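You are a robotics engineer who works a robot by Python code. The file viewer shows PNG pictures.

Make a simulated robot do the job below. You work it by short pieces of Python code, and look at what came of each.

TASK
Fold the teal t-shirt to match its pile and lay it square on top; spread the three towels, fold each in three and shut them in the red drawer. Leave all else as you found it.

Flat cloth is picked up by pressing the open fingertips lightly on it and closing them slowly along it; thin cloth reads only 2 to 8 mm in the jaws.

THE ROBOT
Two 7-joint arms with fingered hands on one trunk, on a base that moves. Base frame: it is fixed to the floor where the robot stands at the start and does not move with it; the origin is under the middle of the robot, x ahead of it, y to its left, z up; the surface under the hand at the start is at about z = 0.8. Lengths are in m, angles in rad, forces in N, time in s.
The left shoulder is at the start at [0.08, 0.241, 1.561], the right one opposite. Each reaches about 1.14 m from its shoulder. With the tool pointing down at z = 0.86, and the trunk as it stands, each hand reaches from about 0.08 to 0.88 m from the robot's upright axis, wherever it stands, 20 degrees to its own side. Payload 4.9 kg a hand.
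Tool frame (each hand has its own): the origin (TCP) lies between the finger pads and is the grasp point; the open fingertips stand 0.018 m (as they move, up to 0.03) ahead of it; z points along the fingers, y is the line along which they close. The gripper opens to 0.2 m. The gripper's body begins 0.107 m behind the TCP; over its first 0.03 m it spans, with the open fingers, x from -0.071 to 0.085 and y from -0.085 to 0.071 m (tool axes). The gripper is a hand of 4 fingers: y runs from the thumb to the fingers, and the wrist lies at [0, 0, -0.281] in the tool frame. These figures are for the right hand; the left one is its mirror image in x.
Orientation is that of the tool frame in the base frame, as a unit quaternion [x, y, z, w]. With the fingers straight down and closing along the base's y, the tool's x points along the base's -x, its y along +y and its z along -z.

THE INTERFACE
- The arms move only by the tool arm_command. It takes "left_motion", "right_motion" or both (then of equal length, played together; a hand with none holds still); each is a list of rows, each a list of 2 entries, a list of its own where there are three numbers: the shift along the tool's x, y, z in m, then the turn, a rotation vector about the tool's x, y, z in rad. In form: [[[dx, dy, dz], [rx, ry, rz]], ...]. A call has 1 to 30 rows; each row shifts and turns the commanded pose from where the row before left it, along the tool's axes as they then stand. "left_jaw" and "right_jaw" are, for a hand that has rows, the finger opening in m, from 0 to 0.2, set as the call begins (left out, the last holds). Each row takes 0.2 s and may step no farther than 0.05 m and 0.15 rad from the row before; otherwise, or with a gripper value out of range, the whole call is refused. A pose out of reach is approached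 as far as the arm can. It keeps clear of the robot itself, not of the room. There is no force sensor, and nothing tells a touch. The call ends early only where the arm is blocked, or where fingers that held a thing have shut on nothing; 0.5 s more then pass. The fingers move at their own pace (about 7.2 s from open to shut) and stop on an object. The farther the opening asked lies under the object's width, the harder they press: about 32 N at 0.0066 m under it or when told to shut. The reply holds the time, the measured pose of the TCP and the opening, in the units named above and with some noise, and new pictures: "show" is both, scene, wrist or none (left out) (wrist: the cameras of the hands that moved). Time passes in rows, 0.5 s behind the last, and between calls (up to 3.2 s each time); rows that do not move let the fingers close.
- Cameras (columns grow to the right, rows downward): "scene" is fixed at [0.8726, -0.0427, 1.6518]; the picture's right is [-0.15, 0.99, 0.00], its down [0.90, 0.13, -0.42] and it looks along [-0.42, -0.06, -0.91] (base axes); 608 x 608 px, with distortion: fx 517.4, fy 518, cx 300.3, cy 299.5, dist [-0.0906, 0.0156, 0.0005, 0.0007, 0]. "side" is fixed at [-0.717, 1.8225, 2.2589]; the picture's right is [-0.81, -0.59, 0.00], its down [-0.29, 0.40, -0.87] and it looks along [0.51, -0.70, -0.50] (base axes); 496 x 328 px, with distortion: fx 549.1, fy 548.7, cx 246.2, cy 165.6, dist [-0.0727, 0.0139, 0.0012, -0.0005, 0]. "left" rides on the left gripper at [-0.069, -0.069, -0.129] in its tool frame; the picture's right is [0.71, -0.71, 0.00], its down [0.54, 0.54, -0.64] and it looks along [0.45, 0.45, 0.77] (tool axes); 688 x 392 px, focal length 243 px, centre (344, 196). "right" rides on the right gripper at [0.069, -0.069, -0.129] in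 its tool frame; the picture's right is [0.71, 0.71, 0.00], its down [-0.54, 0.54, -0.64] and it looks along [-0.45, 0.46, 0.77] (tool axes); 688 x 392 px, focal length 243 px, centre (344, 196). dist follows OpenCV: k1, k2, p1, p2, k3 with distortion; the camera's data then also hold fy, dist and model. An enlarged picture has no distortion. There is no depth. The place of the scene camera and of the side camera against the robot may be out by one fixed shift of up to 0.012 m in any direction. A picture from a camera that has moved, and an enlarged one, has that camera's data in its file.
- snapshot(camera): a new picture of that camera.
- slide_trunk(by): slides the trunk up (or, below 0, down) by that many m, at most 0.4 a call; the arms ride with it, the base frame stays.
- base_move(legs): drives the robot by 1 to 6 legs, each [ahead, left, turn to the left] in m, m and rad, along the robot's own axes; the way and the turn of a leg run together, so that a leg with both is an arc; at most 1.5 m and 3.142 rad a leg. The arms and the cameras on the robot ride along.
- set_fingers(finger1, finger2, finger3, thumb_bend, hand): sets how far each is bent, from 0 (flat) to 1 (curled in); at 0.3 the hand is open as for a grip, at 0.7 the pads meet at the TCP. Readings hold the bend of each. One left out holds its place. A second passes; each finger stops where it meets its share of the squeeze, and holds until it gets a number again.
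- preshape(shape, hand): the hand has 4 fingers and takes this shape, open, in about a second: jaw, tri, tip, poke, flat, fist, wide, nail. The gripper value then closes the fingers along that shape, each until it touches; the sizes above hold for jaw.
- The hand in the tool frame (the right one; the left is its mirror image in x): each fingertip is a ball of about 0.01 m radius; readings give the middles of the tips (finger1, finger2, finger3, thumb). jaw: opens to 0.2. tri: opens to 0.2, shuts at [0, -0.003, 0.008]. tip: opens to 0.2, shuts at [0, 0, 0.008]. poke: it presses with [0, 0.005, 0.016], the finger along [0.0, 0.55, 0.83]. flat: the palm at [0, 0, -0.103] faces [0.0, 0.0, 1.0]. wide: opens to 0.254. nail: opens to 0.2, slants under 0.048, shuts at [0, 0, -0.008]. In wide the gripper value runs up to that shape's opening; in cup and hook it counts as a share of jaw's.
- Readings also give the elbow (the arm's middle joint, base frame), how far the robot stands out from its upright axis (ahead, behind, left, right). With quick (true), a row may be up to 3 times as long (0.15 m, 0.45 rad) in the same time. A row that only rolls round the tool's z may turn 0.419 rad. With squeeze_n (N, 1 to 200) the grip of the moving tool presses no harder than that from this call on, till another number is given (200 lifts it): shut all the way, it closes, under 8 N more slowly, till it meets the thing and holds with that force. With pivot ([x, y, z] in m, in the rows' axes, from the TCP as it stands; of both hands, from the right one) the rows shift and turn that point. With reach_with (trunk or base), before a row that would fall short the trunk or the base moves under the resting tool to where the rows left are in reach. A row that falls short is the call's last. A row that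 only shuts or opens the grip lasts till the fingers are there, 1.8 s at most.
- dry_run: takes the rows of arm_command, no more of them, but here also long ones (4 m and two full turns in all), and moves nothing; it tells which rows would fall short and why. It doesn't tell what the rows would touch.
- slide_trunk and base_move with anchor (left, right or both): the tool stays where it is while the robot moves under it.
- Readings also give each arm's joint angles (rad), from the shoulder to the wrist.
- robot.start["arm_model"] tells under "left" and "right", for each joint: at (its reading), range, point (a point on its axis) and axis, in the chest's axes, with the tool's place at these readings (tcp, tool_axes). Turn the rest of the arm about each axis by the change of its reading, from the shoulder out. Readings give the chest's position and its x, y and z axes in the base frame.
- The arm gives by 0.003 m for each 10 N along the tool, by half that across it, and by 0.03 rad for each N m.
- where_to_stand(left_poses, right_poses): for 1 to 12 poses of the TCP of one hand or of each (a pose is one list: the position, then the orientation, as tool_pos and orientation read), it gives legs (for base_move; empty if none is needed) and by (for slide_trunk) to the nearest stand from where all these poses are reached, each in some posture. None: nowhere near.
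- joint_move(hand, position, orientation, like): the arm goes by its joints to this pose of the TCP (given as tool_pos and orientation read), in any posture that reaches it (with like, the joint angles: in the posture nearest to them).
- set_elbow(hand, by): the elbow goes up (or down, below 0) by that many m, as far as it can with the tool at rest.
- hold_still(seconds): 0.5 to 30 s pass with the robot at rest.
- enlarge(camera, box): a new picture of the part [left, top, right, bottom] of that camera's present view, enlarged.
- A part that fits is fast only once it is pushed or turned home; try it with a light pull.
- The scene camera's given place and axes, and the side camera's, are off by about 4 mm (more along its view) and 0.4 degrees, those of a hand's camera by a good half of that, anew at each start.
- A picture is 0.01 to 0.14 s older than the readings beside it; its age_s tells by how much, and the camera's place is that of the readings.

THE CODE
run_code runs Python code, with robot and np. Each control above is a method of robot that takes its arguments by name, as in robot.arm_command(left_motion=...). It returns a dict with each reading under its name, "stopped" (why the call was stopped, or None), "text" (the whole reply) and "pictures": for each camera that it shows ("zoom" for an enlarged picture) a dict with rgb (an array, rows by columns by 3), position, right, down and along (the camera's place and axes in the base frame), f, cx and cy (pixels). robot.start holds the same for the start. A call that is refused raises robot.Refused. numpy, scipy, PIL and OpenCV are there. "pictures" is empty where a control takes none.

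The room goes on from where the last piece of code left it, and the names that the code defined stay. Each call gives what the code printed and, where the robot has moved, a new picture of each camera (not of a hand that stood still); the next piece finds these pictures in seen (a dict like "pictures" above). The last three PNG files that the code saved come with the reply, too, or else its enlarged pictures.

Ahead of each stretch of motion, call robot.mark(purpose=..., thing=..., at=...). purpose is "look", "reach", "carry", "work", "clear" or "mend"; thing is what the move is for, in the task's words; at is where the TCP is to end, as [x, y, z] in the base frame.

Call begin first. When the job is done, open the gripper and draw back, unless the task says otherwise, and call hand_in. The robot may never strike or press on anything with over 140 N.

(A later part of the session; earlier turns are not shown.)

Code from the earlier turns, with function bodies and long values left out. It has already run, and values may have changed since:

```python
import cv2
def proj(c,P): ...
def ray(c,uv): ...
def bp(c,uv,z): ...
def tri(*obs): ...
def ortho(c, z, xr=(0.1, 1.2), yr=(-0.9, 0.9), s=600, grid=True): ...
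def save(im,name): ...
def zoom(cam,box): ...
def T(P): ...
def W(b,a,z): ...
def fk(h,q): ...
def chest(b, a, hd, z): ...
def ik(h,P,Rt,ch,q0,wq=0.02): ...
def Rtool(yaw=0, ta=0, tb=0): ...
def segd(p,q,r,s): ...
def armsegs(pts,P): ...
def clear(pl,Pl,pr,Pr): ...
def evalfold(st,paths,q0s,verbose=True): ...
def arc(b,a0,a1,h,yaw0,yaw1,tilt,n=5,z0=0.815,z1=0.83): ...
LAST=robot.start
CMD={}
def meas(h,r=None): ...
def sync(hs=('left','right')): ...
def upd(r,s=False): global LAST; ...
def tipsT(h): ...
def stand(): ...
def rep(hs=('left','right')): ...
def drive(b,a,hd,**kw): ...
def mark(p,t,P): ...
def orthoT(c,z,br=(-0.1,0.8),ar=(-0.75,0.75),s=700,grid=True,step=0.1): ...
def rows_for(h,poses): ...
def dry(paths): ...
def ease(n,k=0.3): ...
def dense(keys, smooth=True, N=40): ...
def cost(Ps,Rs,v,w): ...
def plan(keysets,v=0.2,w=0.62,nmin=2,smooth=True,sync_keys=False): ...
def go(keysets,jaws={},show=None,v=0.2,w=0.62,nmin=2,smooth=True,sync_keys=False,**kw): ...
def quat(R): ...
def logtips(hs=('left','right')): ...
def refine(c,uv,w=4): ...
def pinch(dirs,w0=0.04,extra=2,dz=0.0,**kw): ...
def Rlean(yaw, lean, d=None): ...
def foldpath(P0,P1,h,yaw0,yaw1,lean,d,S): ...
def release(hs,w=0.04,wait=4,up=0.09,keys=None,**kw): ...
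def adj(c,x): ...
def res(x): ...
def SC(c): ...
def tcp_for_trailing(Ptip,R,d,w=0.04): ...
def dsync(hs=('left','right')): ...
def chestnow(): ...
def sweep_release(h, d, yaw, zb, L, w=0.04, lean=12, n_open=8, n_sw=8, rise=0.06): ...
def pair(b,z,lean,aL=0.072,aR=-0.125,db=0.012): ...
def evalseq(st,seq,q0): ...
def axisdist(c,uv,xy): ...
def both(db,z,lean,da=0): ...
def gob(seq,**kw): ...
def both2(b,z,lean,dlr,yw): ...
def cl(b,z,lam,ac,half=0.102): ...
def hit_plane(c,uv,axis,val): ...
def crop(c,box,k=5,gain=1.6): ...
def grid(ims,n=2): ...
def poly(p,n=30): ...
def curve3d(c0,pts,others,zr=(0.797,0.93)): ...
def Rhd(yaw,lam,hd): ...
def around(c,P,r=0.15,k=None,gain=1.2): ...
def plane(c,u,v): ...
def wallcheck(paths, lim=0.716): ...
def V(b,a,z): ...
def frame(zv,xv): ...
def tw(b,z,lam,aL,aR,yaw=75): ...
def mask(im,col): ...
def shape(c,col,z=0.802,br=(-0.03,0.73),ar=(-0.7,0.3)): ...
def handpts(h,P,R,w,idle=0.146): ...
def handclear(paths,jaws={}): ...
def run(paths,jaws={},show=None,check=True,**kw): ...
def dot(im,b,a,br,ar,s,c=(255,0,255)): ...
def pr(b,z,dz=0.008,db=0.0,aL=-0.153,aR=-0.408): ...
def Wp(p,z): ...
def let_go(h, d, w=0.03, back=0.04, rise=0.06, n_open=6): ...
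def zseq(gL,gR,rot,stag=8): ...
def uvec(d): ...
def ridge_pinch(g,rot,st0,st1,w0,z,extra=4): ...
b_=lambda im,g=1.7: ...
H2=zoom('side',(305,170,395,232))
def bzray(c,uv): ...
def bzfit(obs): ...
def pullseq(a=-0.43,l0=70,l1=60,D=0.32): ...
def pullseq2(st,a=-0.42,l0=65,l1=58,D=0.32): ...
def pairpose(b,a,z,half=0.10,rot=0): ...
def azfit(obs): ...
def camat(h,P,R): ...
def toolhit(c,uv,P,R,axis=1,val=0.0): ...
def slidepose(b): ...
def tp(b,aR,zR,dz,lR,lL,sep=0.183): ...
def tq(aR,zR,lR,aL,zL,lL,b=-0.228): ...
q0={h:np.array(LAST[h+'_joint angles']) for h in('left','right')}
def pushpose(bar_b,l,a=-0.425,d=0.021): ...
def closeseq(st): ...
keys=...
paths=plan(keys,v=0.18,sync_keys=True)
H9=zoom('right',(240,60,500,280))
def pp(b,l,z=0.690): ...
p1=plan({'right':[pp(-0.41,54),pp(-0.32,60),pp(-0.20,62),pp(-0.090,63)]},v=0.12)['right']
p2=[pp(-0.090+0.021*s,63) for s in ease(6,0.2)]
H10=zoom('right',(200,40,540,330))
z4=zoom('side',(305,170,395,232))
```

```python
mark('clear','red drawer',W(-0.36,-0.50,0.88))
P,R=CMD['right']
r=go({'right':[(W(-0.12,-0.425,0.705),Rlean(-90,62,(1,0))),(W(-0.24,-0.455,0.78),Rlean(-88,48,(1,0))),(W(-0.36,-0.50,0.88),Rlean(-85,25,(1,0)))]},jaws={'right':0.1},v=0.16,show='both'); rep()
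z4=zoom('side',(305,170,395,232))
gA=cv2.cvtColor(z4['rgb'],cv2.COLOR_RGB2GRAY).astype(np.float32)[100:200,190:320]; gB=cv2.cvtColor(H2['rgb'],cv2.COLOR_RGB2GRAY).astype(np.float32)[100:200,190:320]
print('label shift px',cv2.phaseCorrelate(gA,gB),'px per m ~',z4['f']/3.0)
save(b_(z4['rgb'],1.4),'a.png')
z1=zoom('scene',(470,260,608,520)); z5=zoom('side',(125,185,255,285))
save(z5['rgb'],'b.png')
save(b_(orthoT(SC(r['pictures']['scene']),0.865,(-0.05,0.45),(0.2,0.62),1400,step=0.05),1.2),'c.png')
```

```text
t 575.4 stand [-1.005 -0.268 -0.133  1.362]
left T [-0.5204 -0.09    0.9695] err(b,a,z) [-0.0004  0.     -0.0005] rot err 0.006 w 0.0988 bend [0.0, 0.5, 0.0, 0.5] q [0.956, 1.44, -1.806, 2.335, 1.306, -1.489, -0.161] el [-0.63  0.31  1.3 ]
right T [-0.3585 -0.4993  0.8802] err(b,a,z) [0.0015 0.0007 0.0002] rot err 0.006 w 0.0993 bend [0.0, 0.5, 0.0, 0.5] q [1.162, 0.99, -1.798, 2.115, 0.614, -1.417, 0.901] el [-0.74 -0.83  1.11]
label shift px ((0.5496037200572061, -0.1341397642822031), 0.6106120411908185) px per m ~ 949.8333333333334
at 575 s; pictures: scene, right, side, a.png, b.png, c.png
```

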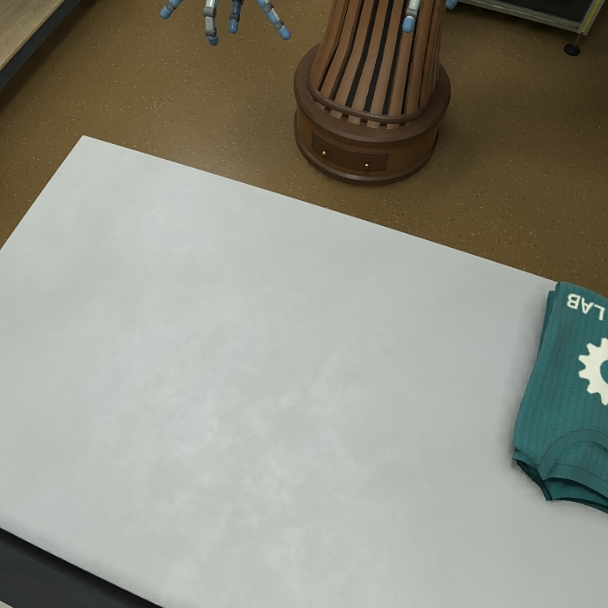

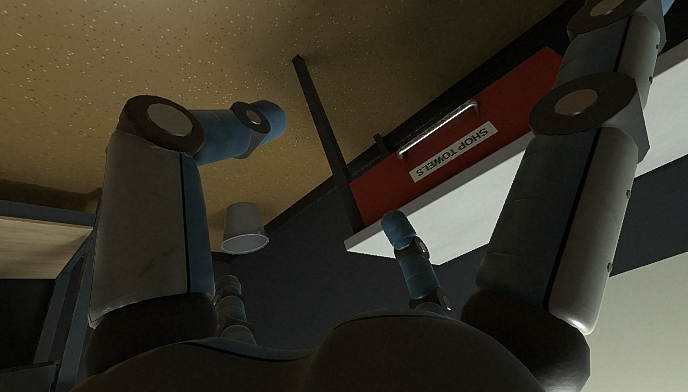

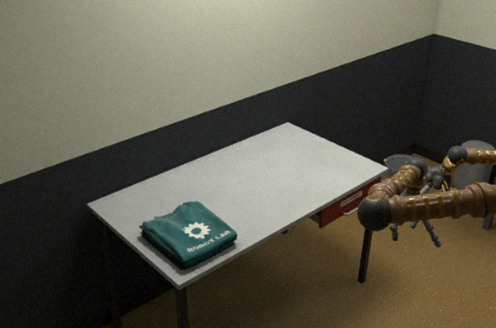

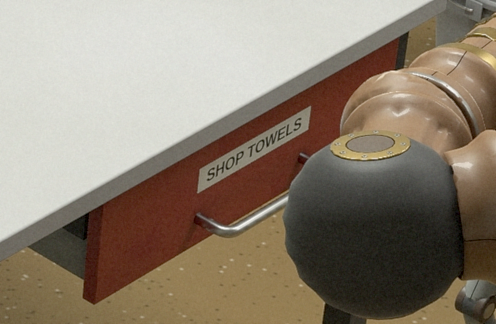

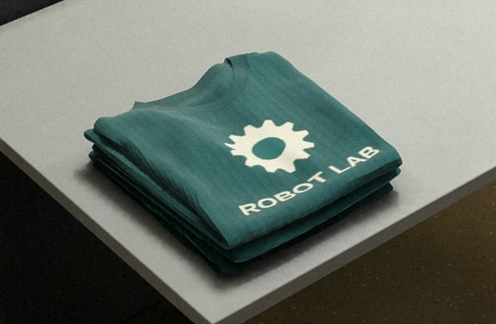

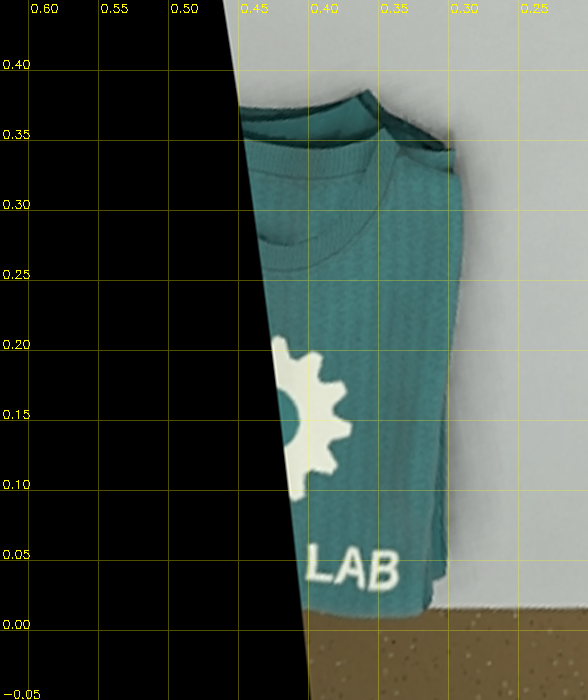

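Request:
hand_in()

```text
Handed in.
```

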